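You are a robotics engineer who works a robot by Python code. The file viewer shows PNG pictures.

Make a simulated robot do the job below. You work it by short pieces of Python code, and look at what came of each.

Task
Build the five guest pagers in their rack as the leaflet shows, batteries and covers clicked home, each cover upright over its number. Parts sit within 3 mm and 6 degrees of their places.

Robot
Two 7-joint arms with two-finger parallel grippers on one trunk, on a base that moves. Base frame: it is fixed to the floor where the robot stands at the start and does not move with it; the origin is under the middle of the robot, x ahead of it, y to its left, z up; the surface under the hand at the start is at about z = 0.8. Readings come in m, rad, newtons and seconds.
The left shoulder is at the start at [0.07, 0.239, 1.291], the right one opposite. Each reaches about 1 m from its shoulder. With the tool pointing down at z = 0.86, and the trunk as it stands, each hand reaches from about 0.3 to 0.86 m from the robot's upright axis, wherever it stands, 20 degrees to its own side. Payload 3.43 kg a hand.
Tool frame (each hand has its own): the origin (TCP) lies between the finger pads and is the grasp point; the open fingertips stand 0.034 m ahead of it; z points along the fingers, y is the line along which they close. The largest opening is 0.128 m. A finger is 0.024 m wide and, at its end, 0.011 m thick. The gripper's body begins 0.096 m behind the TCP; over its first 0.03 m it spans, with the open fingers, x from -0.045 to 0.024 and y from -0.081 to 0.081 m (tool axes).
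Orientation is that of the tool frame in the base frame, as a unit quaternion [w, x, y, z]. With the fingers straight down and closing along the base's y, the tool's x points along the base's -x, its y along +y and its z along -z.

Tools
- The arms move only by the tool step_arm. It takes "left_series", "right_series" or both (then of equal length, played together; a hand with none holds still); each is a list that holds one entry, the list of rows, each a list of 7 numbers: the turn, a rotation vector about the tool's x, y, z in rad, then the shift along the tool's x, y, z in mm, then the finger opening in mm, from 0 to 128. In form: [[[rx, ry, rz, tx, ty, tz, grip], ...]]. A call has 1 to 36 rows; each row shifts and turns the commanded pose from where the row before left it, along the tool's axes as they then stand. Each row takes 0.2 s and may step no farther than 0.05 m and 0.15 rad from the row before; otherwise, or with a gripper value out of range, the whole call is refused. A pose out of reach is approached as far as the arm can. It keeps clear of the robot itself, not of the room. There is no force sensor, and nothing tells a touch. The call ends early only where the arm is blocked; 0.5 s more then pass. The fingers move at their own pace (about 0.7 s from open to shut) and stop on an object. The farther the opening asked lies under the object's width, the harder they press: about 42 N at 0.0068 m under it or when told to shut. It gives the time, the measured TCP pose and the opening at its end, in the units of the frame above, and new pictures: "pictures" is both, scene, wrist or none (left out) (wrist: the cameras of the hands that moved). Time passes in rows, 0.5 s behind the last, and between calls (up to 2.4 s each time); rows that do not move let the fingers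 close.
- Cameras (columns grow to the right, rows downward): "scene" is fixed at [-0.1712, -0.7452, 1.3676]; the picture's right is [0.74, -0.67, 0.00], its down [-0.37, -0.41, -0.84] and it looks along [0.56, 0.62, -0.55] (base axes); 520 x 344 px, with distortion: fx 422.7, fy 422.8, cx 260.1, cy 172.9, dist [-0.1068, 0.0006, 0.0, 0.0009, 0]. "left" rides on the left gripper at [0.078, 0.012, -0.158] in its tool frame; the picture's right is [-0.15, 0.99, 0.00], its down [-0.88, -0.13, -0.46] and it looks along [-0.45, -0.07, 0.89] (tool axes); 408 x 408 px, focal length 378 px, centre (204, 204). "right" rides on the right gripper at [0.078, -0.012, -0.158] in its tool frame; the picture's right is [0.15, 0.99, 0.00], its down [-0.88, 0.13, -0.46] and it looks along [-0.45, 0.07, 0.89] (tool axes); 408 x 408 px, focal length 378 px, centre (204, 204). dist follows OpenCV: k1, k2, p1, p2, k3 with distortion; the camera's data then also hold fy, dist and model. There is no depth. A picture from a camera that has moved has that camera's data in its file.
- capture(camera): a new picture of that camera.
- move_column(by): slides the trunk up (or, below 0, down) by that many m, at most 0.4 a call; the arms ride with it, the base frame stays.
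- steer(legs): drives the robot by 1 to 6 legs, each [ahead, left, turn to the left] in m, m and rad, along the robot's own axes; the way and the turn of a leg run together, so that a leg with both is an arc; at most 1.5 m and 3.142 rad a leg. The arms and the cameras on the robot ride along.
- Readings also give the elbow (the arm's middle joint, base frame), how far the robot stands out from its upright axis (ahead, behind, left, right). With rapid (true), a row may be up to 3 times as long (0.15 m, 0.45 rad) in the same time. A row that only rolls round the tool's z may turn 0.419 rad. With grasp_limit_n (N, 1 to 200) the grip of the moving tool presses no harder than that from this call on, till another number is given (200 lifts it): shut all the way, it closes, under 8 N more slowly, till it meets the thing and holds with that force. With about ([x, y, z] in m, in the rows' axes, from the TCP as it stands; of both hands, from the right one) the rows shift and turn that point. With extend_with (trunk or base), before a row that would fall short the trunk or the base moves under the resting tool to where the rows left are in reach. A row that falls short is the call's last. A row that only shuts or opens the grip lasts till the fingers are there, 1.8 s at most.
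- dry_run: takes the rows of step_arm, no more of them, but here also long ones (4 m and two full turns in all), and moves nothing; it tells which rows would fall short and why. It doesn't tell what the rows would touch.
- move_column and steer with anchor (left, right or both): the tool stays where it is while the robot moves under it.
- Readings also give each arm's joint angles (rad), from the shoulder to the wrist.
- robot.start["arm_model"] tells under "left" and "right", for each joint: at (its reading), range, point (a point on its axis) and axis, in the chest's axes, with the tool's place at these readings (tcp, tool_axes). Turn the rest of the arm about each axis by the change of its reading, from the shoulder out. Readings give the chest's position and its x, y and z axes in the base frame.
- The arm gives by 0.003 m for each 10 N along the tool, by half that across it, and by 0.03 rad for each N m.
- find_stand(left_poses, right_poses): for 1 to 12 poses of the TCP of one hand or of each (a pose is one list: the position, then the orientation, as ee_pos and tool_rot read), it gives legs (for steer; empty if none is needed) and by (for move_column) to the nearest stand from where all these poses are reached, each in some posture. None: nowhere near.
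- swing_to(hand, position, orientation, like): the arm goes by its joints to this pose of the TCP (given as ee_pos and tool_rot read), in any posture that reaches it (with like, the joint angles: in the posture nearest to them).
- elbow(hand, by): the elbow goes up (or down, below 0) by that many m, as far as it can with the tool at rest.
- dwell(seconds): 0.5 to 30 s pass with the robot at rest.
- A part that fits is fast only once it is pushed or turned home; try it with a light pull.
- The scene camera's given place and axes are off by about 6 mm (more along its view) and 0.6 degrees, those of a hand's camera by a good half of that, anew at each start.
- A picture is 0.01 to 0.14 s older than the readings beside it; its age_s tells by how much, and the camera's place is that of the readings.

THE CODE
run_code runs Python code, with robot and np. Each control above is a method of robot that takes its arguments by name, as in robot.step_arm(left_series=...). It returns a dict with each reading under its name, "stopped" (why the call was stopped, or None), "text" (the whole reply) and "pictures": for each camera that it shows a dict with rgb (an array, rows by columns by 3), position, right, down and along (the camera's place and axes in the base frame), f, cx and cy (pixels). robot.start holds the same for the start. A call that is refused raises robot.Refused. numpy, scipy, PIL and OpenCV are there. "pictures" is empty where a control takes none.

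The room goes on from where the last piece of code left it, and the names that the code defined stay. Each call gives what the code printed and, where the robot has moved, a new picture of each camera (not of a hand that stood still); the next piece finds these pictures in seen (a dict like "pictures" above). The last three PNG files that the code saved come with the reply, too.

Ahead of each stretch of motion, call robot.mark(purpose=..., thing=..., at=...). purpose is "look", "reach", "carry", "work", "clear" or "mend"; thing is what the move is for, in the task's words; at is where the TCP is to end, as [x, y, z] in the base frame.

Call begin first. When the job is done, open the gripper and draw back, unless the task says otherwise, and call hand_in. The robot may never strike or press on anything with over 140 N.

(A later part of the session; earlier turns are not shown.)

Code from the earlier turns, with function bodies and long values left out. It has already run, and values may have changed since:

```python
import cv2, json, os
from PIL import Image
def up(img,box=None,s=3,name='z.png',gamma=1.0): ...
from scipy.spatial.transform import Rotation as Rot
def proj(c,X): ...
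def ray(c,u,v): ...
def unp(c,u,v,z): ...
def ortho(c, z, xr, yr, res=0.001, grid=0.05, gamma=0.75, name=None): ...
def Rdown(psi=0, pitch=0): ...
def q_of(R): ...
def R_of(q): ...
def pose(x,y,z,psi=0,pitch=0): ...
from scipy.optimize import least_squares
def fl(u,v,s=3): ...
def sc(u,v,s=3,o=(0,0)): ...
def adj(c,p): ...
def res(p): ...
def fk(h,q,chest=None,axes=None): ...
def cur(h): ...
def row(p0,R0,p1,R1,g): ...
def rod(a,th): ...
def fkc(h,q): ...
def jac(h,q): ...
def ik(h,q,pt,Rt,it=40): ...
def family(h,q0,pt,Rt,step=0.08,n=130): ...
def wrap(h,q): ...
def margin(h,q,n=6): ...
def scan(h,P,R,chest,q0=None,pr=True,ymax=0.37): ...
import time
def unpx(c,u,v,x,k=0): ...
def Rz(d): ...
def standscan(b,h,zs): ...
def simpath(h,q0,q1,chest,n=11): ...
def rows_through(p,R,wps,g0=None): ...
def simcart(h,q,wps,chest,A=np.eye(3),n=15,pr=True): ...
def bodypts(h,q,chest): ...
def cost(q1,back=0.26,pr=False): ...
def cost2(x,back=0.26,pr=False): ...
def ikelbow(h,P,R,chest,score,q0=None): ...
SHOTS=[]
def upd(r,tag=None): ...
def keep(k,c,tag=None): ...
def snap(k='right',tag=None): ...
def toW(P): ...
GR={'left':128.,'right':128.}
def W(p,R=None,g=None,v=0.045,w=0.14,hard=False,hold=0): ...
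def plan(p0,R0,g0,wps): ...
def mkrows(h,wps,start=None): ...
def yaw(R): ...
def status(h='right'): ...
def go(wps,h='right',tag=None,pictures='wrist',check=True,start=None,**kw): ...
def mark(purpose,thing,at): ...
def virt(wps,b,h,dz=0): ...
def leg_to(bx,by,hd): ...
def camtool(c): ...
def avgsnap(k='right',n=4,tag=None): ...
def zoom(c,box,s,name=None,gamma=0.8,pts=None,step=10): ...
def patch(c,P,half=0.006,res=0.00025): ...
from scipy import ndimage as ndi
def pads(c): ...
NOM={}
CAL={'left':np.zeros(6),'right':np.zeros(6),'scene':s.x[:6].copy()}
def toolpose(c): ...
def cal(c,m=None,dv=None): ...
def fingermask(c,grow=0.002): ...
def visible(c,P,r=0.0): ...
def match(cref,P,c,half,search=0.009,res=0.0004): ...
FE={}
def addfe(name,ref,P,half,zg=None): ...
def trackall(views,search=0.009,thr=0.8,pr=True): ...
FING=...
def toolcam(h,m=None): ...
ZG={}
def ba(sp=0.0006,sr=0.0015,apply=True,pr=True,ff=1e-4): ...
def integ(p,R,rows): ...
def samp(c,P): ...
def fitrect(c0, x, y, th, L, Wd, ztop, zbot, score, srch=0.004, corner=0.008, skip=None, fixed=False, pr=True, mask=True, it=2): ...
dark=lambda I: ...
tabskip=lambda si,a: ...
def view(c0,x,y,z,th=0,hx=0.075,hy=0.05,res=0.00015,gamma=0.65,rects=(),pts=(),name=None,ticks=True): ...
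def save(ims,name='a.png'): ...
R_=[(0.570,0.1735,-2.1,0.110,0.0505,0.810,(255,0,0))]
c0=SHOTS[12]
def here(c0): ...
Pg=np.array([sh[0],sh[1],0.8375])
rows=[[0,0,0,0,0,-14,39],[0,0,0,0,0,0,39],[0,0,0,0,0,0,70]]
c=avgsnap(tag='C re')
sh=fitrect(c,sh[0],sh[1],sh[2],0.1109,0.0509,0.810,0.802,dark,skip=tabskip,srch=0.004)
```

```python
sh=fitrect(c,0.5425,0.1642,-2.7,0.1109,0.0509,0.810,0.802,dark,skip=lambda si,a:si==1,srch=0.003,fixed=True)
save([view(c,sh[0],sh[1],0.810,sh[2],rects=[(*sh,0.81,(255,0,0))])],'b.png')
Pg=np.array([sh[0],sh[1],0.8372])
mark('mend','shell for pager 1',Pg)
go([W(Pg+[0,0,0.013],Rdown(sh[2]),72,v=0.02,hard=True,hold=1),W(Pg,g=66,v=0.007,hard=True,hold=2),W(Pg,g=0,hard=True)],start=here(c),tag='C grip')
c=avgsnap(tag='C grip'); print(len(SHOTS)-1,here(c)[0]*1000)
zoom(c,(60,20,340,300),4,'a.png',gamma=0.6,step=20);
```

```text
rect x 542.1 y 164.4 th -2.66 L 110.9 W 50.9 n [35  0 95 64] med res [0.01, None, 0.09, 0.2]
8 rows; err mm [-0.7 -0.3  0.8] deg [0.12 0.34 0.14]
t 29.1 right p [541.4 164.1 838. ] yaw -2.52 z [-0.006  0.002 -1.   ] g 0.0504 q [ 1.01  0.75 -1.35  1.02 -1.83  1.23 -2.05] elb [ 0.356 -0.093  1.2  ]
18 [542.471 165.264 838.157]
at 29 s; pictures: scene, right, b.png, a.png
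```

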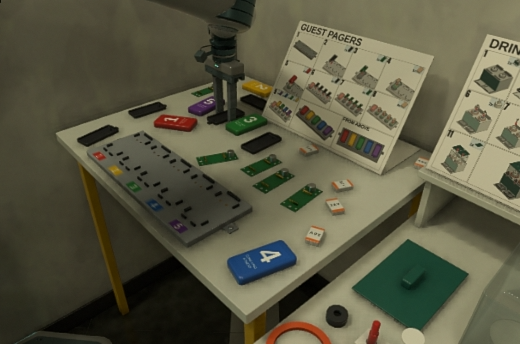

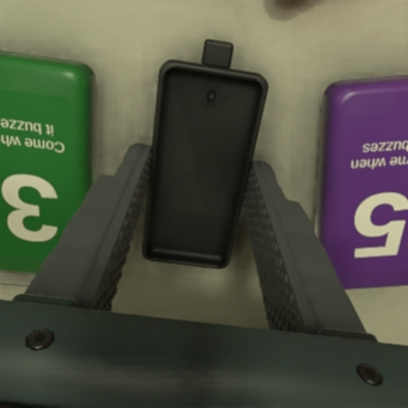

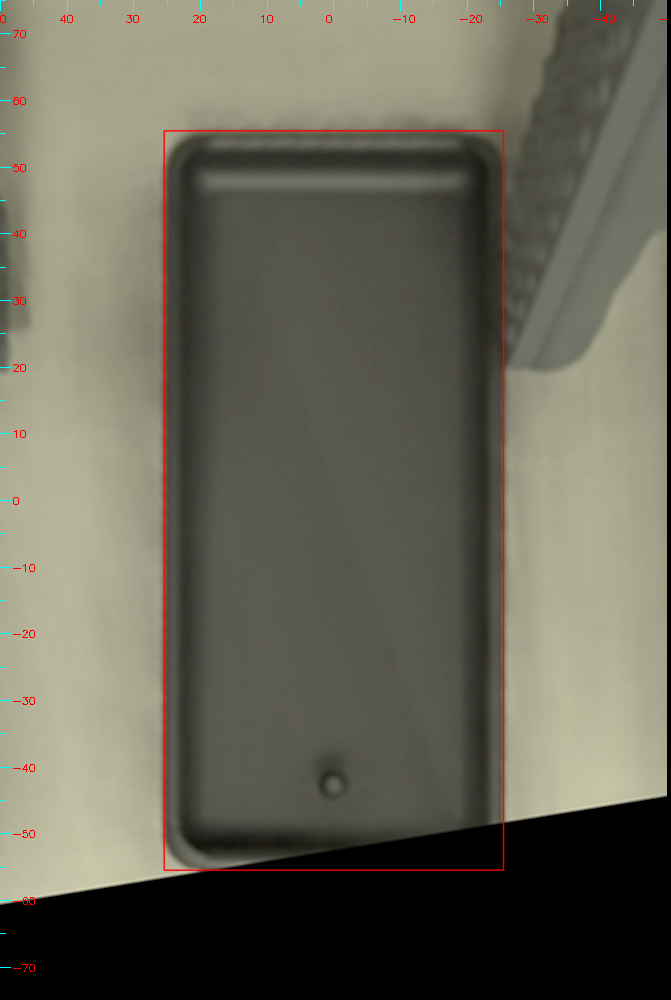

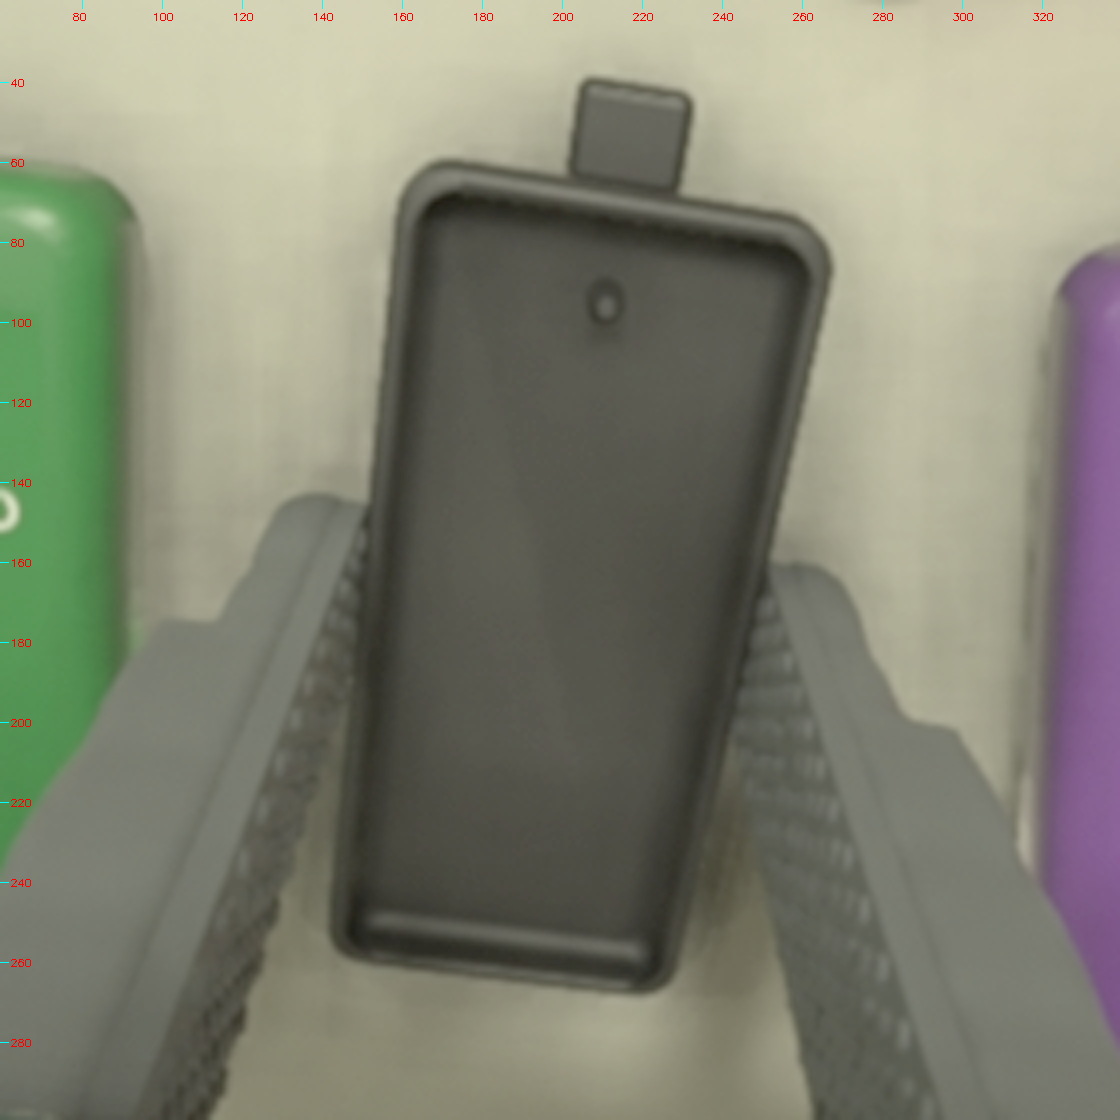

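```python
trackall([14,16,18],0.005,0.75,pr=False); ba()
inh=fitrect(SHOTS[18],*here(SHOTS[18])[0][:2],-2.6,0.1109,0.0509,0.810,0.802,dark,skip=tabskip,srch=0.003)
save([view(SHOTS[10],0.235,0.187,0.815,0,hx=0.1,hy=0.06,res=0.0002),view(SHOTS[5],0.235,-0.17,0.815,0,hx=0.1,hy=0.06,res=0.0002)])
```

```text
cost 15.9 n 63
right [-0.798  2.664  4.293 -4.6   -2.871 -3.888] sd [0.555 0.514 1.269 2.221 2.012 1.36 ]
left [ 0.076  2.388  0.563 -7.073 -1.883 -0.871]
fing [32.855 11.767  1.139 -0.002] [1.206 0.092 0.264 0.1  ]
{'b': (np.float64(803.3), np.float64(1.3)), 'c': (np.float64(819.9), np.float64(1.3)), 't': (np.float64(813.1), np.float64(1.8))}
1 right start [ 0.1  0.2  0.   0.4 -0.2 -0.3]
2 left start [ 0.5 -0.1 -0.  -0.  -0.5  0.1]
4 left back [ 0.1  0.2 -0.1  0.   0.4  0.8]
5 right back [ 0.1  0.2  0.2  0.8 -0.2 -0. ]
6 left leaf [-0.1  0.6 -0.2  1.1 -0.2 -0.6]
10 right stand [-0.1 -0.4  0.3 -0.8 -0.2  0.4]
12 right C hover [-0.5 -0.9 -0.2 -0.6  0.2  0.5]
big {}
rect x 543.5 y 165.2 th -2.73 L 111.3 W 51.3 n [36 18 57 50] med res [0.02, 0.02, 0.04, 0.05]
at 29 s; pictures: a.png
```

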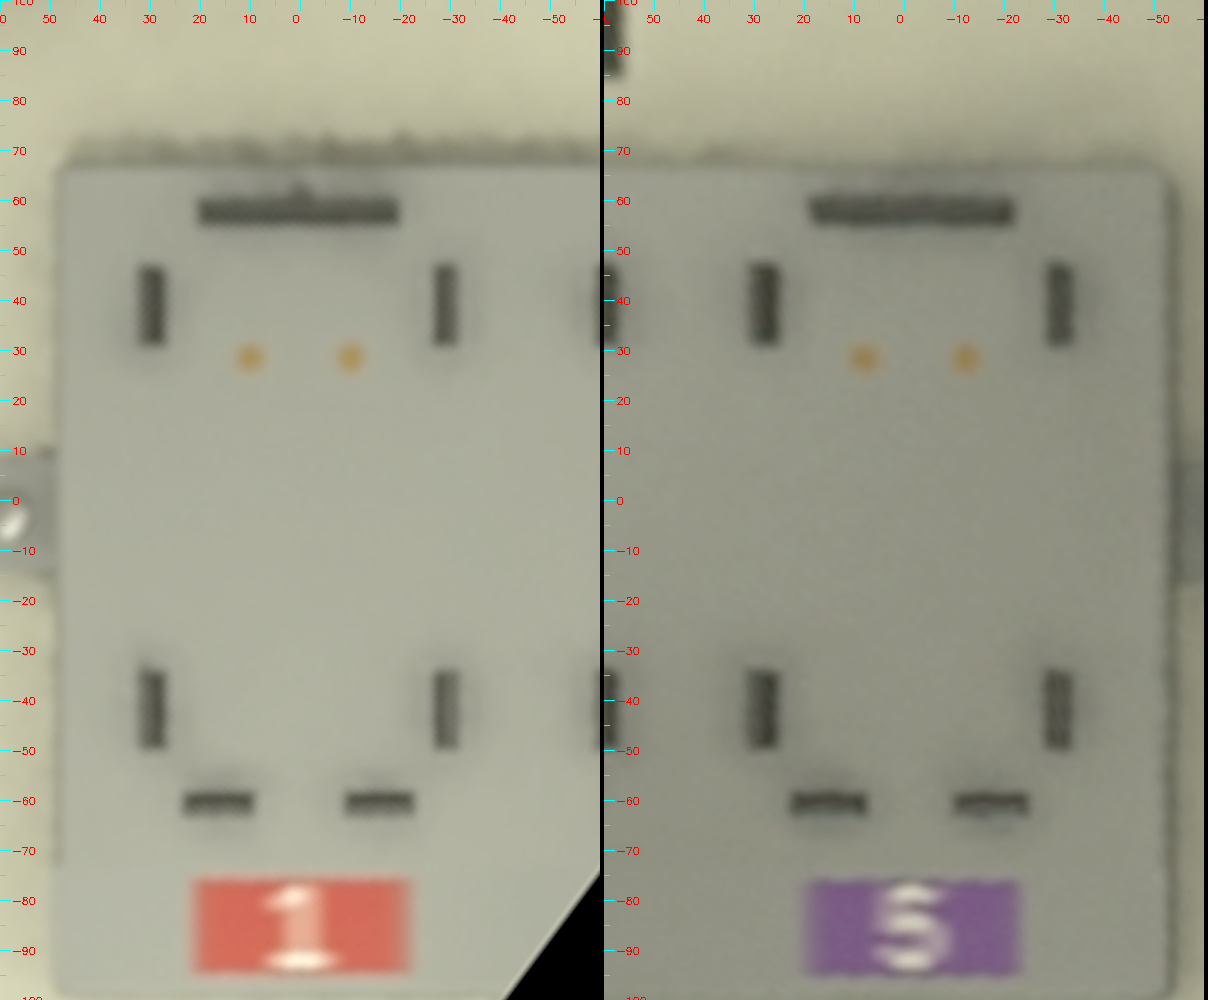

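```python
p,R=here(SHOTS[18])
mark('carry','shell for pager 1',(0.2333,0.187,0.851))
go([W(p+[0,0,0.045],v=0.025),W((0.27,0.185,0.90),Rdown(0)),W((0.2333,0.187,0.872),v=0.025)],start=(p,R),tag='s1 hover')
c=avgsnap(tag='s1 hover'); print(len(SHOTS)-1,here(c)[0]*1000)
save([view(c,0.2333,0.187,0.815,0,hx=0.1,hy=0.1,res=0.0002)])
```

```text
11 rows; err mm [-0.1  1.4 -0.4] deg [-0.23  0.   -0.  ]
t 32.4 right p [233.2 188.4 871.6] yaw -0.00 z [ 0.    -0.004 -1.   ] g 0.0504 q [ 0.91  0.8  -1.47  2.   -2.14  1.43 -1.14] elb [ 0.349 -0.125  1.175]
20 [234.94  190.263 872.138]
at 32 s; pictures: scene, right, a.png
```

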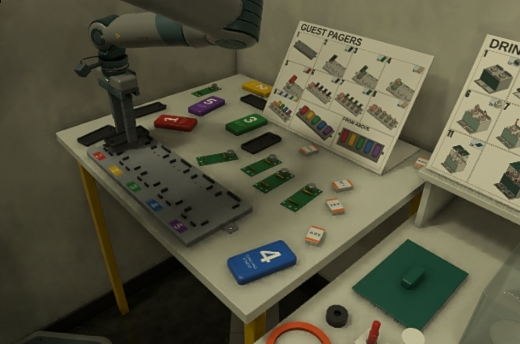

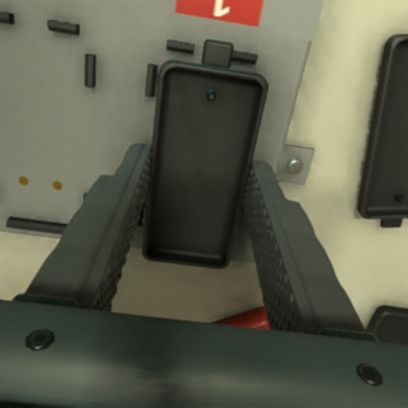

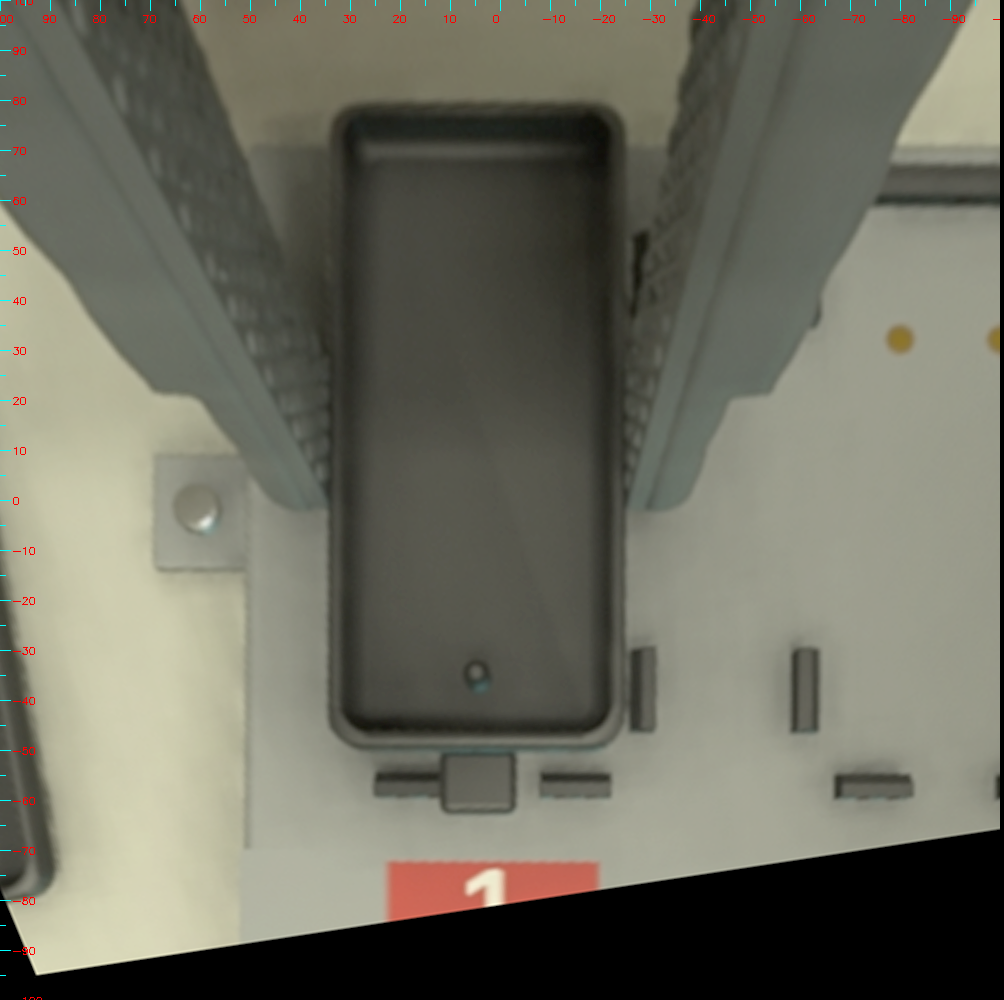

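```python
RK=dict(x=0.2333,y=0.187,pitch=0.0897,th=0.0,z=0.815,zg=0.817,ax=0.0403,ay=0.0293,fx=0.0590,fy=0.0160,bx=0.0590,dx=0.030,dy=0.010)
def slot(k,rk=None):
    rk=rk or RK; return np.array([rk['x'],rk['y'],rk['z']])+Rz(rk['th'])@[0,-(k-1)*rk['pitch'],0]
def rackpts(rk=None):
    rk=rk or RK; out={}; A=Rz(rk['th']); h=rk['zg']-rk['z']
    for k in range(1,6):
        C=slot(k,rk)
        for sy in(1,-1):
            out[k,'d',sy]=C+A@[rk['dx'],sy*rk['dy'],0]
            out[k,'f',sy]=C+A@[-rk['fx'],sy*rk['fy'],h]
            out[k,'sn',sy]=C+A@[-rk['ax'],sy*rk['ay'],h]
            out[k,'sf',sy]=C+A@[rk['ax'],sy*rk['ay'],h]
        out[k,'b',0]=C+A@[rk['bx'],0,h]
    return out
SZ={'d':(0.0054,0.0054,0),'f':(0.004,0.014,0.004),'sn':(0.016,0.004,0.004),'sf':(0.016,0.004,0.004),'b':(0.004,0.040,0.004)}
def rackobs(c0,tol=0.005):
    c=cal(c0); im=c0['rgb'].astype(np.float32); g=im.mean(-1); out={}
    for key,P in rackpts().items():
        if not visible(c0,P,0.003): continue
        sz=SZ[key[1]]; cor=proj(c,np.array([P+np.array(s_)*sz/2 for s_ in np.array(np.meshgrid([-1,1],[-1,1],[-1,1])).reshape(3,-1).T]))
        area=cv2.contourArea(cv2.convexHull(cor.astype(np.float32)))*(0.785 if key[1]=='d' else 1)
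        sc_=377.8/((P-c['position'])@c['along']); m=int(tol*sc_)+3
        u0,v0=np.maximum(cor.min(0).astype(int)-m,0); u1,v1=np.minimum(cor.max(0).astype(int)+m+1,408)
        if key[1]=='d':
            w=(im[v0:v1,u0:u1,0]-im[v0:v1,u0:u1,2])/(g[v0:v1,u0:u1]+10); w=cv2.GaussianBlur(w,(0,0),0.7); lo=np.median(w); hi=w.max()
            if hi-lo<0.15: continue
            S=(w-lo)/(hi-lo)
        else:
            w=g[v0:v1,u0:u1]; hi=np.percentile(w,75); S=(hi-w)/(hi*0.56)
        S=cv2.resize(S,None,fx=4,fy=4,interpolation=cv2.INTER_CUBIC); lab,n=ndi.label(S>0.5); best=None; pc=proj(c,P)
        for j in range(1,n+1):
            vv,uu=np.nonzero(lab==j)
            if uu.min()==0 or vv.min()==0 or uu.max()==S.shape[1]-1 or vv.max()==S.shape[0]-1: continue
            a=len(uu)/16; ce=np.array([u0+(uu.mean()+0.5)/4-0.5,v0+(vv.mean()+0.5)/4-0.5])
            if 0.65<a/area<1.5 and np.linalg.norm(ce-pc)<tol*sc_: best=ce
        if best is not None: out[key]=best
    return out
RO={}
for i in(4,5,10,20): RO[i]=rackobs(SHOTS[i]); print(i,list(RO[i]))
RKEYS=['x','y','pitch','th','z','zg','ax','ay','fx','fy','dx','dy']
def ba(sp=0.0009,sr=0.0015,apply=True,pr=True,ff=1e-4):
    fs=[(n,f) for n,f in FE.items() if len(f['obs'])>1]
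    vs=sorted({i for n,f in fs for i in f['obs']}|{i for i in RO if RO[i]}); gs=sorted({f['zg'] or n for n,f in fs})
    x0=np.r_[CAL['right'],CAL['left'],[0.033,0.012,0.0008,0.0],np.zeros(6*len(vs)),[np.mean([f['P'][2] for n,f in fs if (f['zg'] or n)==g]) for g in gs],np.ravel([f['P'][:2] for n,f in fs]),[RK[k] for k in RKEYS]]
    o1=16;o2=o1+6*len(vs);o3=o2+len(gs);o4=o3+2*len(fs)
    def getrk(x): rk=dict(zip(RKEYS,x[o4:])); rk['bx']=rk['fx']; return rk
    def res(x,det=False):
        m={'right':x[:6],'left':x[6:12]}; r=[]; cams={i:cal(SHOTS[i],m[SHOTS[i]['cam']],x[o1+6*k:o1+6*k+6]) for k,i in enumerate(vs)}
        for c in cams.values(): c['f']=377.8*(1+x[15])
        D={}
        for k,(n,f) in enumerate(fs):
            P=np.r_[x[o3+2*k:o3+2*k+2],x[o2+gs.index(f['zg'] or n)]]
            for i,uv in f['obs'].items(): e=proj(cams[i],P)-uv; r.append(e/0.35); D[n,i]=e
        rp=rackpts(getrk(x))
        for i,ob in RO.items():
            if not ob: continue
            E=proj(cams[i],np.array([rp[k] for k in ob]))-np.array(list(ob.values())); r+=list(E/0.3)
            if det: D.update({(i,k):e for k,e in zip(ob,E)})
        tc={h:toolcam(h,m[h]) for h in m}
        for c in tc.values(): c['f']=377.8*(1+x[15])
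        for h,g,sy,sx,uv in FING: e=proj(tc[h],[sx*x[13],sy*(g/2+x[14]),x[12]])-uv; r.append(e/0.4); D[h,g,sy,sx]=e
        if det: return D
        pri=np.array([.004,.004,.006,.007,.007,.007])
        return np.r_[np.ravel(r),x[:6]/pri,x[6:12]/pri,(x[12]-0.0335)/0.0015,(x[13]-0.012)/0.0007,(x[14]-0.0005)/0.001,x[15]/ff,x[o1:o2]/np.tile([sp]*3+[sr]*3,len(vs))]
    s=least_squares(res,x0,x_scale='jac',loss='soft_l1',f_scale=2,max_nfev=15); x=s.x; sd=np.sqrt(np.diag(np.linalg.inv(s.jac.T@s.jac)))
    if pr:
        print('cost',round(s.cost,1),'n',len(s.fun)-len(x)); print('right',x[:6]*1000,'sd',sd[:6]*1000); print('fing',x[12:16]*1000,sd[12:16]*1000)
        print({g:(round(float(x[o2+k])*1000,1),round(float(sd[o2+k])*1000,1)) for k,g in enumerate(gs)})
        print({k:(round(float(a)*1000,2),round(float(b)*1000,2)) for k,a,b in zip(RKEYS,x[o4:],sd[o4:])})
        for k,i in enumerate(vs): print(i,SHOTS[i]['cam'],SHOTS[i]['tag'],(x[o1+6*k:o1+6*k+6]*1000).round(1))
        print('big',{k:e.round(1).tolist() for k,e in res(x,True).items() if np.abs(e).max()>0.9})
    if apply:
        CAL['right']=x[:6].copy();CAL['left']=x[6:12].copy(); RK.update({k:float(v) for k,v in getrk(x).items()})
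        for k,i in enumerate(vs): SHOTS[i]['dv']=x[o1+6*k:o1+6*k+6].copy(); SHOTS[i]['fm']=None
        for k,g in enumerate(gs): ZG[g]=x[o2+k]
        for k,(n,f) in enumerate(fs): f['P']=np.r_[x[o3+2*k:o3+2*k+2],ZG[f['zg'] or n]]
    return s.cost
def toolpose(c):
    if 'tpose' not in c:
        Rc=Rot.from_matrix(np.array([c['right'],c['down'],c['along']]).T).as_matrix()
        R=Rc@NOM[c['cam']][1].T; p=c['position']-R@NOM[c['cam']][0]
        c['pc'],c['Rc']=p,R
        c['tpose']=(0.35*p+0.65*c['tp'],Rot.from_matrix([R,c['tR']]).mean().as_matrix())
    return c['tpose']
for c_ in SHOTS: c_.pop('dv',None)
for n,P in dict(pur2=(0.566,0.262),).items(): pass
for i in (14,16,18):
    for n in('purt','grnt'):
        f=FE[n]
        if visible(SHOTS[i],f['P'],0.005):
            uv,sc_=match(SHOTS[12],f['P'],SHOTS[i],0.008,0.004); print(i,n,sc_)
            if sc_>0.8: f['obs'][i]=uv
t0=time.time(); ba(); print(time.time()-t0)
```

```text
4 []
5 [(3, 'sf', -1), (4, 'd', 1), (4, 'f', 1), (4, 'sn', 1), (4, 'sf', 1), (4, 'd', -1), (4, 'f', -1), (4, 'sn', -1), (4, 'sf', -1), (4, 'b', 0), (5, 'd', 1), (5, 'f', 1), (5, 'sn', 1), (5, 'sf', 1), (5, 'd', -1), (5, 'f', -1), (5, 'sn', -1), (5, 'sf', -1), (5, 'b', 0)]
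10 [(1, 'd', 1), (1, 'f', 1), (1, 'sn', 1), (1, 'sf', 1), (1, 'd', -1), (1, 'f', -1), (1, 'sn', -1), (1, 'sf', -1), (2, 'd', 1), (2, 'sn', 1), (2, 'sf', 1), (2, 'd', -1), (2, 'sf', -1), (2, 'b', 0)]
20 [(2, 'd', 1), (2, 'f', 1), (2, 'sn', 1), (2, 'd', -1)]
14 purt 0.9602923
16 purt 0.9644271
18 purt 0.839197
18 grnt 0.9655785
cost 19.4 n 133
right [-1.238  2.796  5.361 -4.37  -2.058 -3.298] sd [0.542 0.452 1.361 1.997 1.945 1.265]
fing [33.299 11.722  0.95   0.003] [1.233 0.092 0.266 0.1  ]
{'b': (801.4, 1.5), 'c': (818.3, 1.5), 't': (811.4, 1.9)}
{'x': (233.2, 0.63), 'y': (186.28, 0.52), 'pitch': (89.98, 0.16), 'th': (-124.66, 79.28), 'z': (817.11, 1.58), 'zg': (819.31, 1.6), 'ax': (40.03, 0.11), 'ay': (29.11, 0.1), 'fx': (58.43, 0.16), 'fy': (15.96, 0.13), 'dx': (29.76, 0.17), 'dy': (10.01, 0.09)}
1 right start [ 0.4  0.2 -0.3  0.1 -0.3 -0.1]
2 left start [ 0.7  0.2  0.1  0.2 -0.4 -0.1]
4 left back [ 0.1  0.2 -0.4 -0.1  0.3  0.1]
5 right back [-0.2  0.2 -0.1  0.3 -0.3  0. ]
6 left leaf [ 0.2  0.4 -0.1  0.5 -0.3 -0.4]
10 right stand [-0.4 -0.2  0.  -0.2  0.6 -0.2]
12 right C hover [-0.7 -1.6 -0.3 -0.5  0.1  0.4]
14 right C grip [ 0.4  0.7  0.4  0.1  0.  -0.2]
16 right C re [ 0.1 -0.  -0.  -0.  -0.  -0. ]
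18 right C grip [-0.2  0.2 -0.1  0.   0.  -0. ]
20 right s1 hover [-0.5 -0.6  0.7 -0.2  0.1  0.3]
big {('right', 0.1278, 1, 1): [-0.1, -0.9]}
2.321868658065796
at 32 s; pictures: none, as the robot has not moved
```

```python
c=SHOTS[20]; p,R=here(c); ZT=0.7998
d18=here(SHOTS[18])[0][2]-ZT; print('grip height',d18)
zb_=p[2]-d18
sh=fitrect(c,p[0]+0.001,p[1],0,0.111,0.051,zb_+0.009,zb_+0.002,dark,skip=lambda si,a:si==1 and abs(a)<0.009,srch=0.003)
print(p*1000,yaw(R),slot(1)*1000)
save([view(c,sh[0],sh[1],zb_+0.009,sh[2],rects=[(*sh,zb_+0.009,(255,0,0))])],'b.png')
def target(p,R,obj,tgt):
    # obj,tgt: (x,y,z,th); tool pose that brings obj to tgt
    A=Rz(tgt[3]-obj[3]); return np.array(tgt[:3])+A@(p-np.array(obj[:3])),A@R
Pt,Rt=target(p,R,(sh[0],sh[1],zb_,sh[2]),(*slot(1),RK['th']))
print(Pt*1000,yaw(Rt))
mark('carry','shell for pager 1',Pt)
go([W(Pt+[0,0,0.008],Rt,v=0.01,hard=True,hold=1),W(Pt+[0,0,0.0003],v=0.004,hard=True)],start=(p,R),tag='s1 set')
c=avgsnap(tag='s1 set'); print(len(SHOTS)-1,here(c)[0]*1000)
save([view(c,*slot(1),0,hx=0.08,hy=0.06)])
```

```text
grip height 0.03818964537392433
rect x 235.9 y 188.4 th -1.72 L 108.9 W 49.1 n [34 16 60 56] med res [0.25, 0.36, 0.2, 0.26]
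[233.276 188.463 872.493] -0.042216263732881176 [233.197 186.28  817.107]
[230.597 186.316 855.297] 1.5556570668061354
4 rows; err mm [ 0.7 -0.1 -0.7] deg [-0.06  0.33 -0.07]
t 33.7 right p [231.3 186.2 854.9] yaw 1.49 z [-0.006 -0.004 -1.   ] g 0.0503 q [ 0.89  0.79 -1.48  1.98 -2.16  1.4  -1.18] elb [ 0.342 -0.125  1.169]
22 [231.347 186.25  855.211]
at 34 s; pictures: scene, right, b.png, a.png
```

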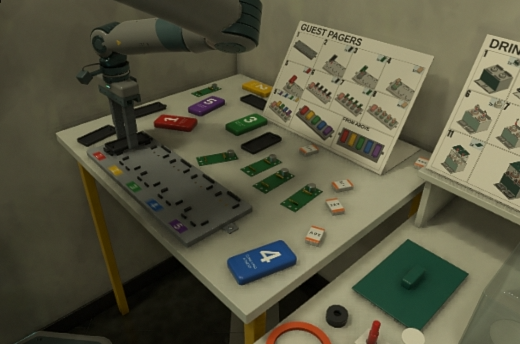

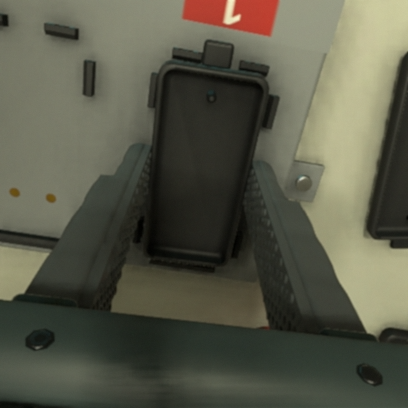

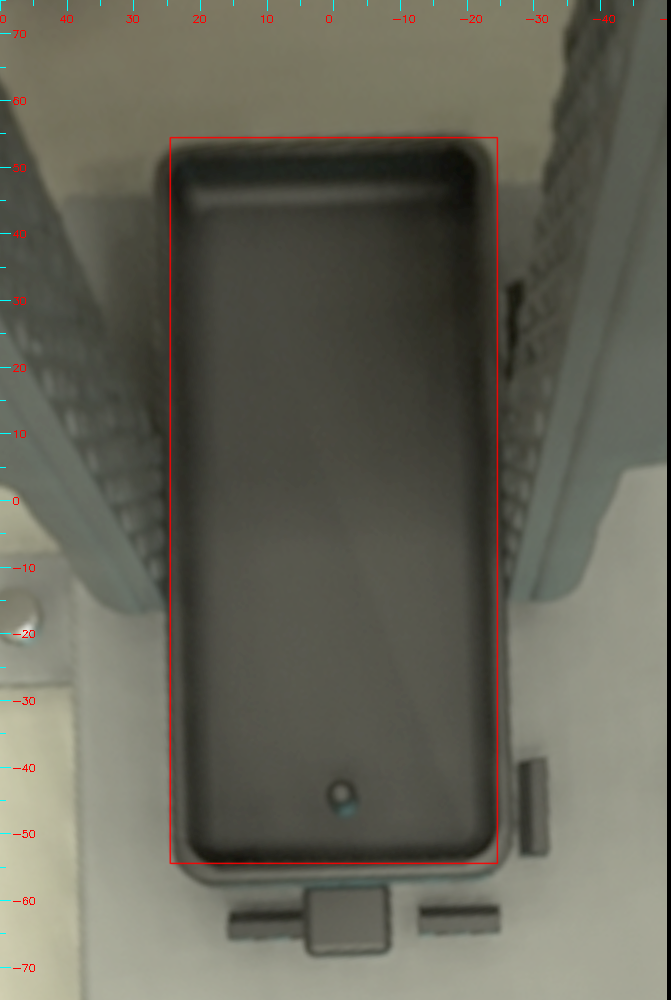

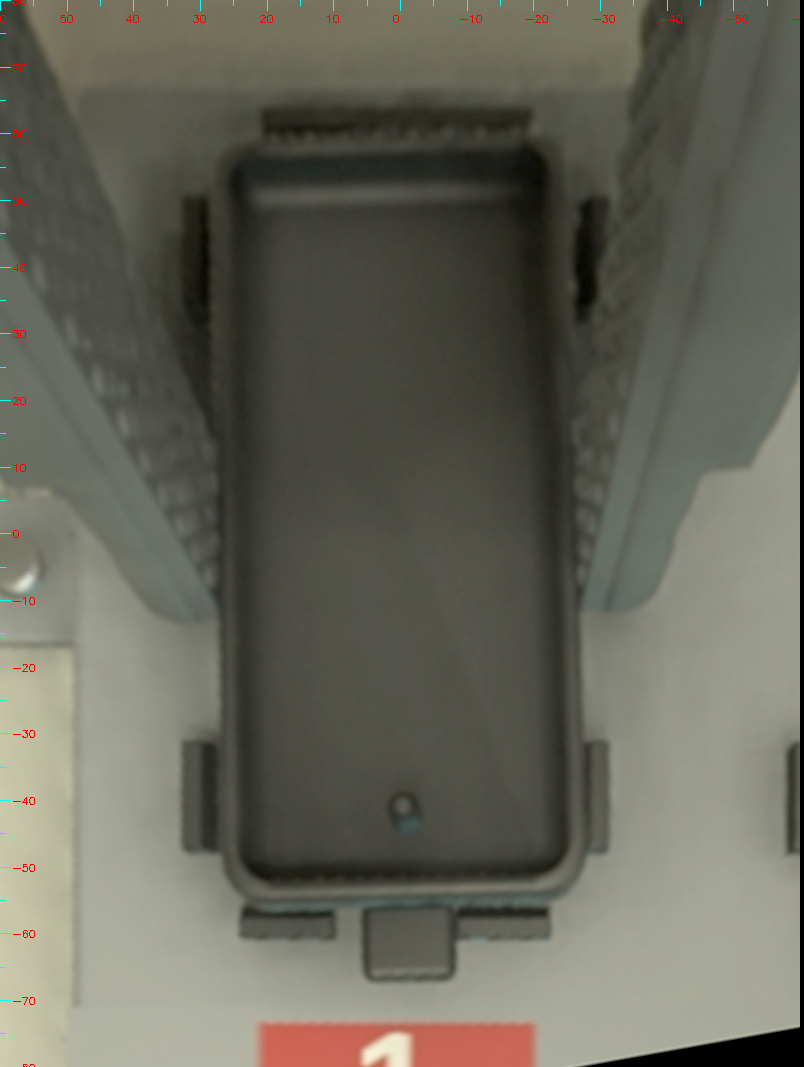

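```python
def pxmatch(a,b,u,v,h=14,s=8):
    A=a['rgb'].astype(np.float32).mean(-1); B=b['rgb'].astype(np.float32).mean(-1)
    T=A[v-h:v+h+1,u-h:u+h+1]; I=B[v-h-s:v+h+s+1,u-h-s:u+h+s+1]; m=cv2.matchTemplate(I,T,cv2.TM_CCOEFF_NORMED); i,j=np.unravel_index(m.argmax(),m.shape)
    if not(0<i<2*s and 0<j<2*s): return None
    return np.round([j-s+0.5*(m[i,j-1]-m[i,j+1])/(m[i,j-1]-2*m[i,j]+m[i,j+1]),i-s+0.5*(m[i-1,j]-m[i+1,j])/(m[i-1,j]-2*m[i,j]+m[i+1,j]),m.max()],2)
for j in(20,22): print(j,[pxmatch(SHOTS[18],SHOTS[j],*a) for a in[(210,96,8),(172,74,7),(256,86,6),(218,52,11),(156,250,6),(218,257,6)]])
RO[22]=rackobs(SHOTS[22]); print(list(RO[22])); ba(pr=False)
print(here(SHOTS[22])[0]*1000,yaw(here(SHOTS[22])[1]),slot(1)*1000)
save([zoom(SHOTS[i],(130,25,290,285),4,gamma=0.55,step=20) for i in(20,22)])
```

```text
20 [array([0.12, 0.39, 0.75]), array([ 0.01, -0.21,  0.98]), array([-0.07, -0.  ,  0.99]), array([-0.29, -0.01,  0.93]), array([5.6 , 0.26, 0.9 ]), array([-0.27, -0.76,  0.94])]
22 [array([0.17, 2.01, 0.77]), array([0.15, 1.13, 0.98]), array([0.81, 2.03, 0.99]), array([0.88, 0.66, 0.92]), array([ 6.36, -1.8 ,  0.91]), array([-1.13, -2.66,  0.96])]
[(2, 'd', 1), (2, 'f', 1), (2, 'sn', 1), (2, 'd', -1)]
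[231.2   185.945 855.902] 1.4667944545716598 [233.289 186.408 816.684]
at 34 s; pictures: a.png
```

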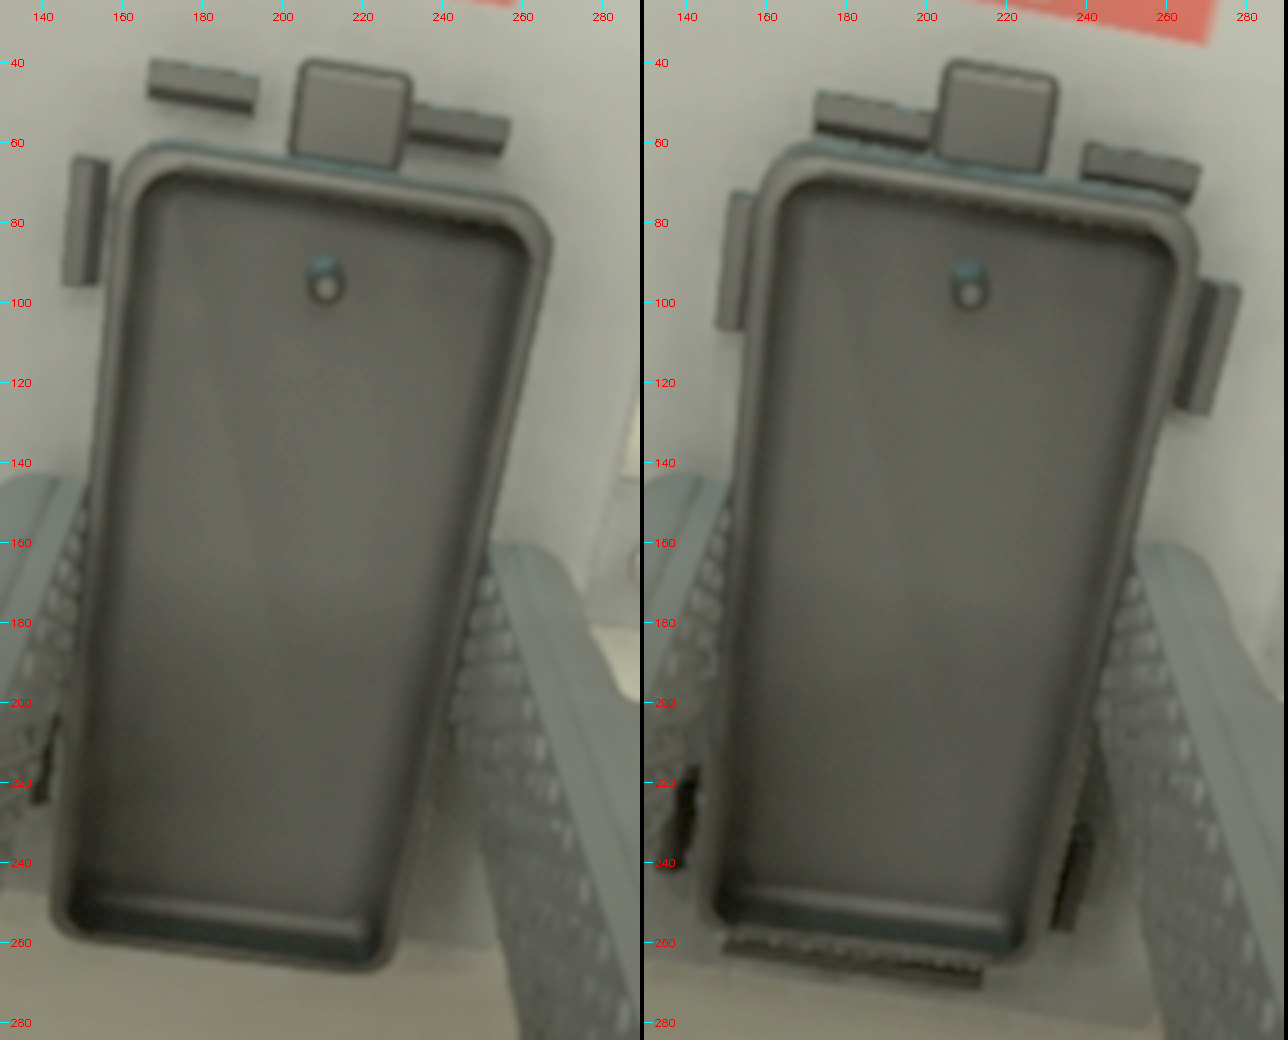

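```python
def inhand(c0,rect,zbot):
    p,R=here(c0); return dict(o=R.T@(np.array([rect[0],rect[1],zbot])-p),dth=(rect[2]-yaw(R)+180)%360-180)
def heldpose(p,R,ih): 
    Q=p+R@ih['o']; return (*Q,yaw(R)+ih['dth'])
c18=SHOTS[18]; p18=here(c18)[0]
r18=fitrect(c18,p18[0]+0.001,p18[1],-2.6,0.111,0.051,ZT+0.009,ZT+0.002,dark,skip=tabskip,srch=0.003)
IH=inhand(c18,r18,ZT); print(IH)
c=SHOTS[22]; p,R=here(c); print(heldpose(p,R,IH))
Pt,Rt=target(p,R,heldpose(p,R,IH),(*slot(1),RK['th'])); print(Pt*1000,yaw(Rt))
mark('mend','shell for pager 1',Pt)
go([W(Pt+[0,0,0.001],Rt,hard=True,hold=1),W(Pt+[0,0,-0.001],hard=True)],start=(p,R),tag='s1 set2')
c=avgsnap(tag='s1 set2'); n=len(SHOTS)-1; print(n,here(c)[0]*1000)
print([pxmatch(SHOTS[18],c,*a) for a in[(210,96,8),(172,74,7),(256,86,6),(218,52,11),(156,250,6),(218,257,6)]])
save([view(c,*slot(1),0,hx=0.08,hy=0.06)])
```

```text
rect x 542.8 y 164.7 th -2.73 L 111.2 W 51.3 n [36 18 57 52] med res [0.02, 0.02, 0.05, 0.05]
{'o': array([-0.001,  0.   ,  0.038]), 'dth': np.float64(-0.15344038706314223)}
(np.float64(0.2323336838764194), np.float64(0.1858545892743673), np.float64(0.8177199971765257), np.float64(1.3133540675085176))
[232.158 186.527 854.866] 0.022819884142894844
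3 rows; err mm [-0.8 -1.9  1. ] deg [ 0.57 -0.69 -0.02]
t 34.5 right p [231.4 184.6 854.9] yaw -0.00 z [ 0.006  0.006 -1.   ] g 0.0505 q [ 0.88  0.79 -1.48  1.98 -2.18  1.4  -1.14] elb [ 0.341 -0.124  1.166]
24 [231.498 185.088 855.218]
[array([0.14, 2.02, 0.78]), array([0.32, 1.27, 0.97]), array([0.76, 2.04, 0.98]), array([0.88, 0.61, 0.91]), array([ 4.82, -1.95,  0.93]), array([-0.92, -2.75,  0.96])]
at 35 s; pictures: scene, a.png
```

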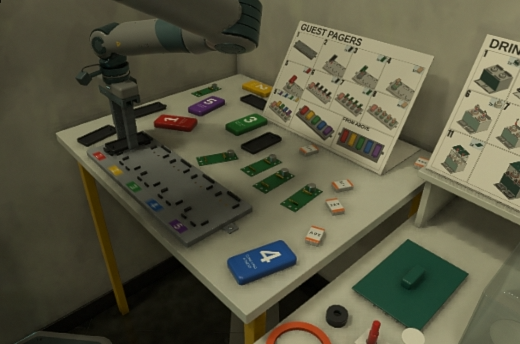

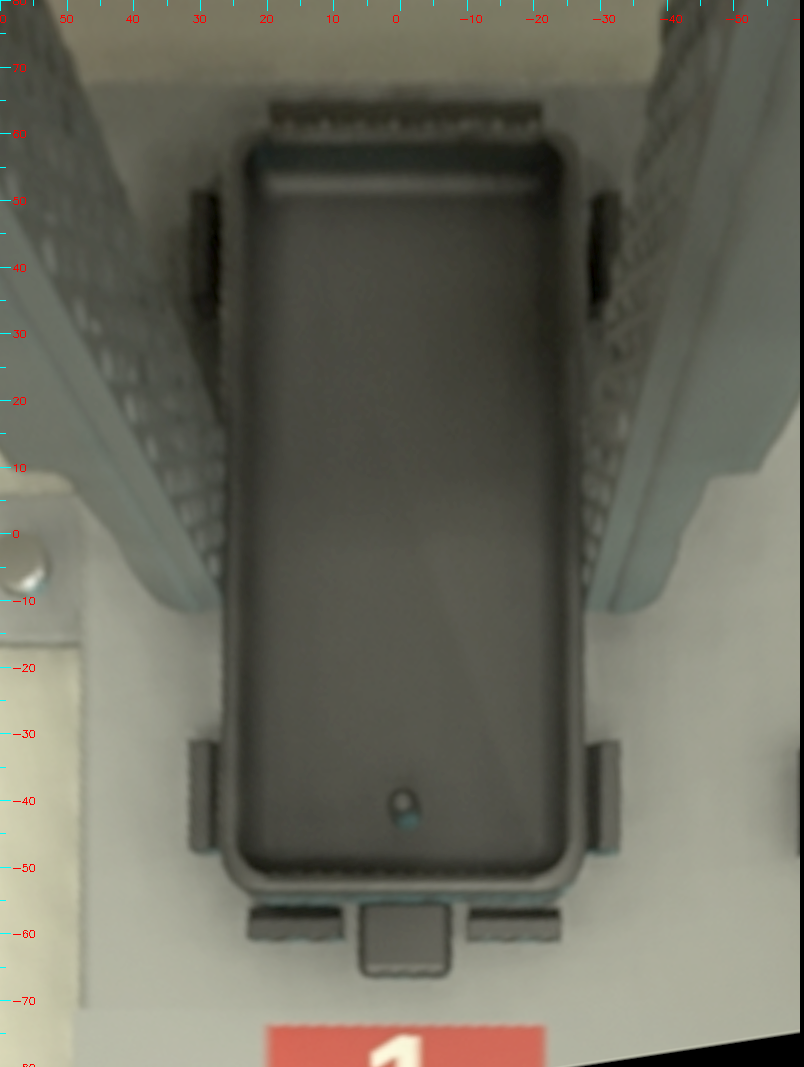

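```python
mark('carry','shell for pager 1',(0.232,0.186,0.852))
r=upd(robot.step_arm(right_series=[[[0,0,0,0,0,2.5,0]]],pictures='none')); status()
c=avgsnap(tag='s1 set3'); n=len(SHOTS)-1; print(n,here(c)[0]*1000)
print([pxmatch(SHOTS[18],c,*a) for a in[(210,96,8),(172,74,7),(256,86,6),(218,52,11),(156,250,6),(218,257,6)]])
for i in(24,n): RO[i]=rackobs(SHOTS[i]); print(list(RO[i]))
ba(pr=False)
for i in(20,22,24,n): print(i,here(SHOTS[i])[0]*1000,here(SHOTS[i])[1][:,2])
print(RK)
save([view(c,*slot(1),0,hx=0.08,hy=0.06)])
```

```text
t 35.1 right p [231.2 186.  852.3] yaw 0.11 z [ 0.008  0.006 -1.   ] g 0.0505 q [ 0.88  0.79 -1.48  1.98 -2.19  1.4  -1.14] elb [ 0.341 -0.127  1.162]
25 [231.224 185.968 852.415]
[array([0.09, 0.97, 0.84]), array([0.5 , 0.29, 0.97]), array([0.4 , 0.53, 0.98]), array([-0.43,  0.14,  0.91]), array([ 3.39, -0.14,  0.97]), array([-0.35, -0.84,  0.93])]
[(2, 'd', 1), (2, 'f', 1), (2, 'sn', 1), (2, 'd', -1)]
[(2, 'd', 1), (2, 'f', 1), (2, 'sn', 1), (2, 'd', -1)]
20 [233.232 188.476 872.235] [-0.    -0.003 -1.   ]
22 [231.101 185.823 856.007] [-0.006 -0.004 -1.   ]
24 [231.649 185.864 854.831] [ 0.007  0.006 -1.   ]
25 [231.509 185.762 852.644] [ 0.008  0.007 -1.   ]
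{'x': 0.23316837192711806, 'y': 0.18630601868821098, 'pitch': 0.09001717178370448, 'th': -0.11877595378518993, 'z': 0.8168939317459454, 'zg': 0.8189853733403023, 'ax': 0.04008405888360441, 'ay': 0.029171837872957646, 'fx': 0.05837670842602697, 'fy': 0.01587838153989826, 'bx': 0.05837670842602697, 'dx': 0.02974665865051547, 'dy': 0.00999847021708632}
at 35 s; pictures: scene, a.png
```

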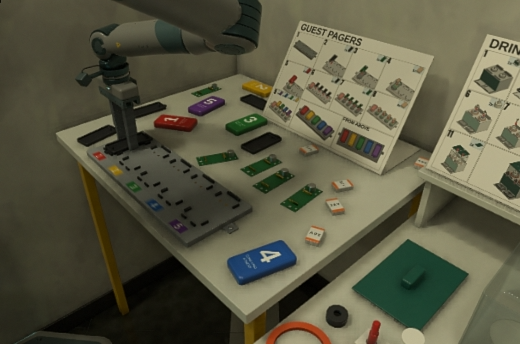

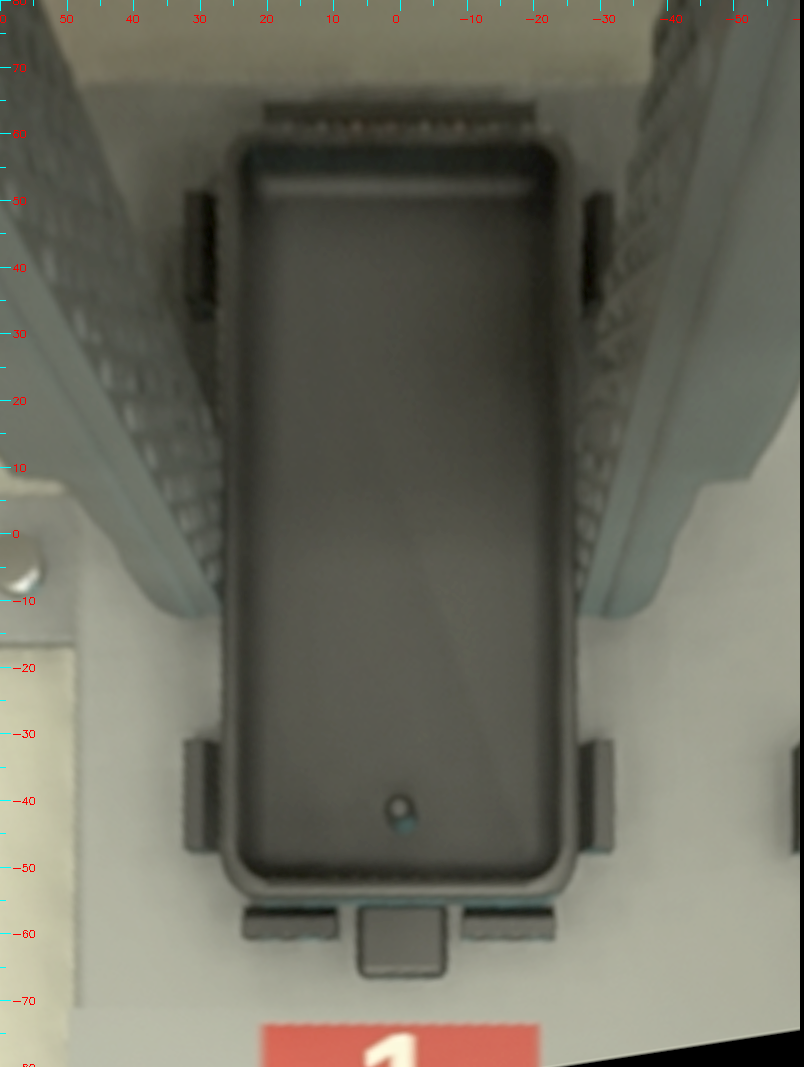

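```python
green=lambda I:(I[...,1]-0.5*(I[...,0]+I[...,2]))/(I.mean(-1)+15)
b1=fitrect(SHOTS[6],0.378,-0.002,-22,0.101,0.042,0.8015,0.800,green,srch=0.006,corner=0.003,it=3)
b5=fitrect(SHOTS[2],0.62,0.369,2,0.101,0.042,0.8015,0.800,green,srch=0.005,corner=0.003,it=3)
save([view(SHOTS[2],b5[0],b5[1],0.8015,b5[2],hx=0.07,hy=0.03,rects=[(*b5,0.8015,(255,0,0))]),view(SHOTS[6],b1[0],b1[1],0.8015,b1[2],hx=0.07,hy=0.03,rects=[(*b1,0.8015,(255,0,0))]),view(SHOTS[4],b5[0],b5[1],0.8015,b5[2],hx=0.07,hy=0.03)],'b.png')
Pb=np.array([b1[0],b1[1],0])+Rz(b1[2])@[0.037,0,0]; print(Pb)
p,R=here(SHOTS[25])
mark('clear','shell for pager 1',p+[0,0,0.03])
go([W(p,g=63,hard=True),W(p+[0,0,0.03],v=0.015)],start=(p,R),tag='s1 left')
c=avgsnap(tag='s1 left'); n=len(SHOTS)-1; RO[n]=rackobs(c); print(n,list(RO[n]))
save([view(c,*slot(1),0,hx=0.1,hy=0.06)])
```

```text
rect x 377.9 y -4.2 th -23.57 L 99.6 W 42.0 n [37 28 94  0] med res [0.38, 0.0, 0.09, None]
rect x 620.9 y 370.6 th 1.91 L 100.0 W 41.3 n [36 36 95 95] med res [0.2, 0.1, 0.1, 0.1]
[ 0.412 -0.019  0.   ]
3 rows; err mm [ 0.3 -1.5 -2.2] deg [-0.38  0.35 -0.05]
t 36.4 right p [231.8 184.3 880.4] yaw -0.00 z [ 0.002  0.    -1.   ] g 0.0635 q [ 0.92  0.81 -1.46  2.03 -2.14  1.44 -1.13] elb [ 0.347 -0.128  1.178]
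27 [(2, 'f', 1), (2, 'sn', 1), (2, 'd', -1)]
at 36 s; pictures: scene, right, b.png, a.png
```

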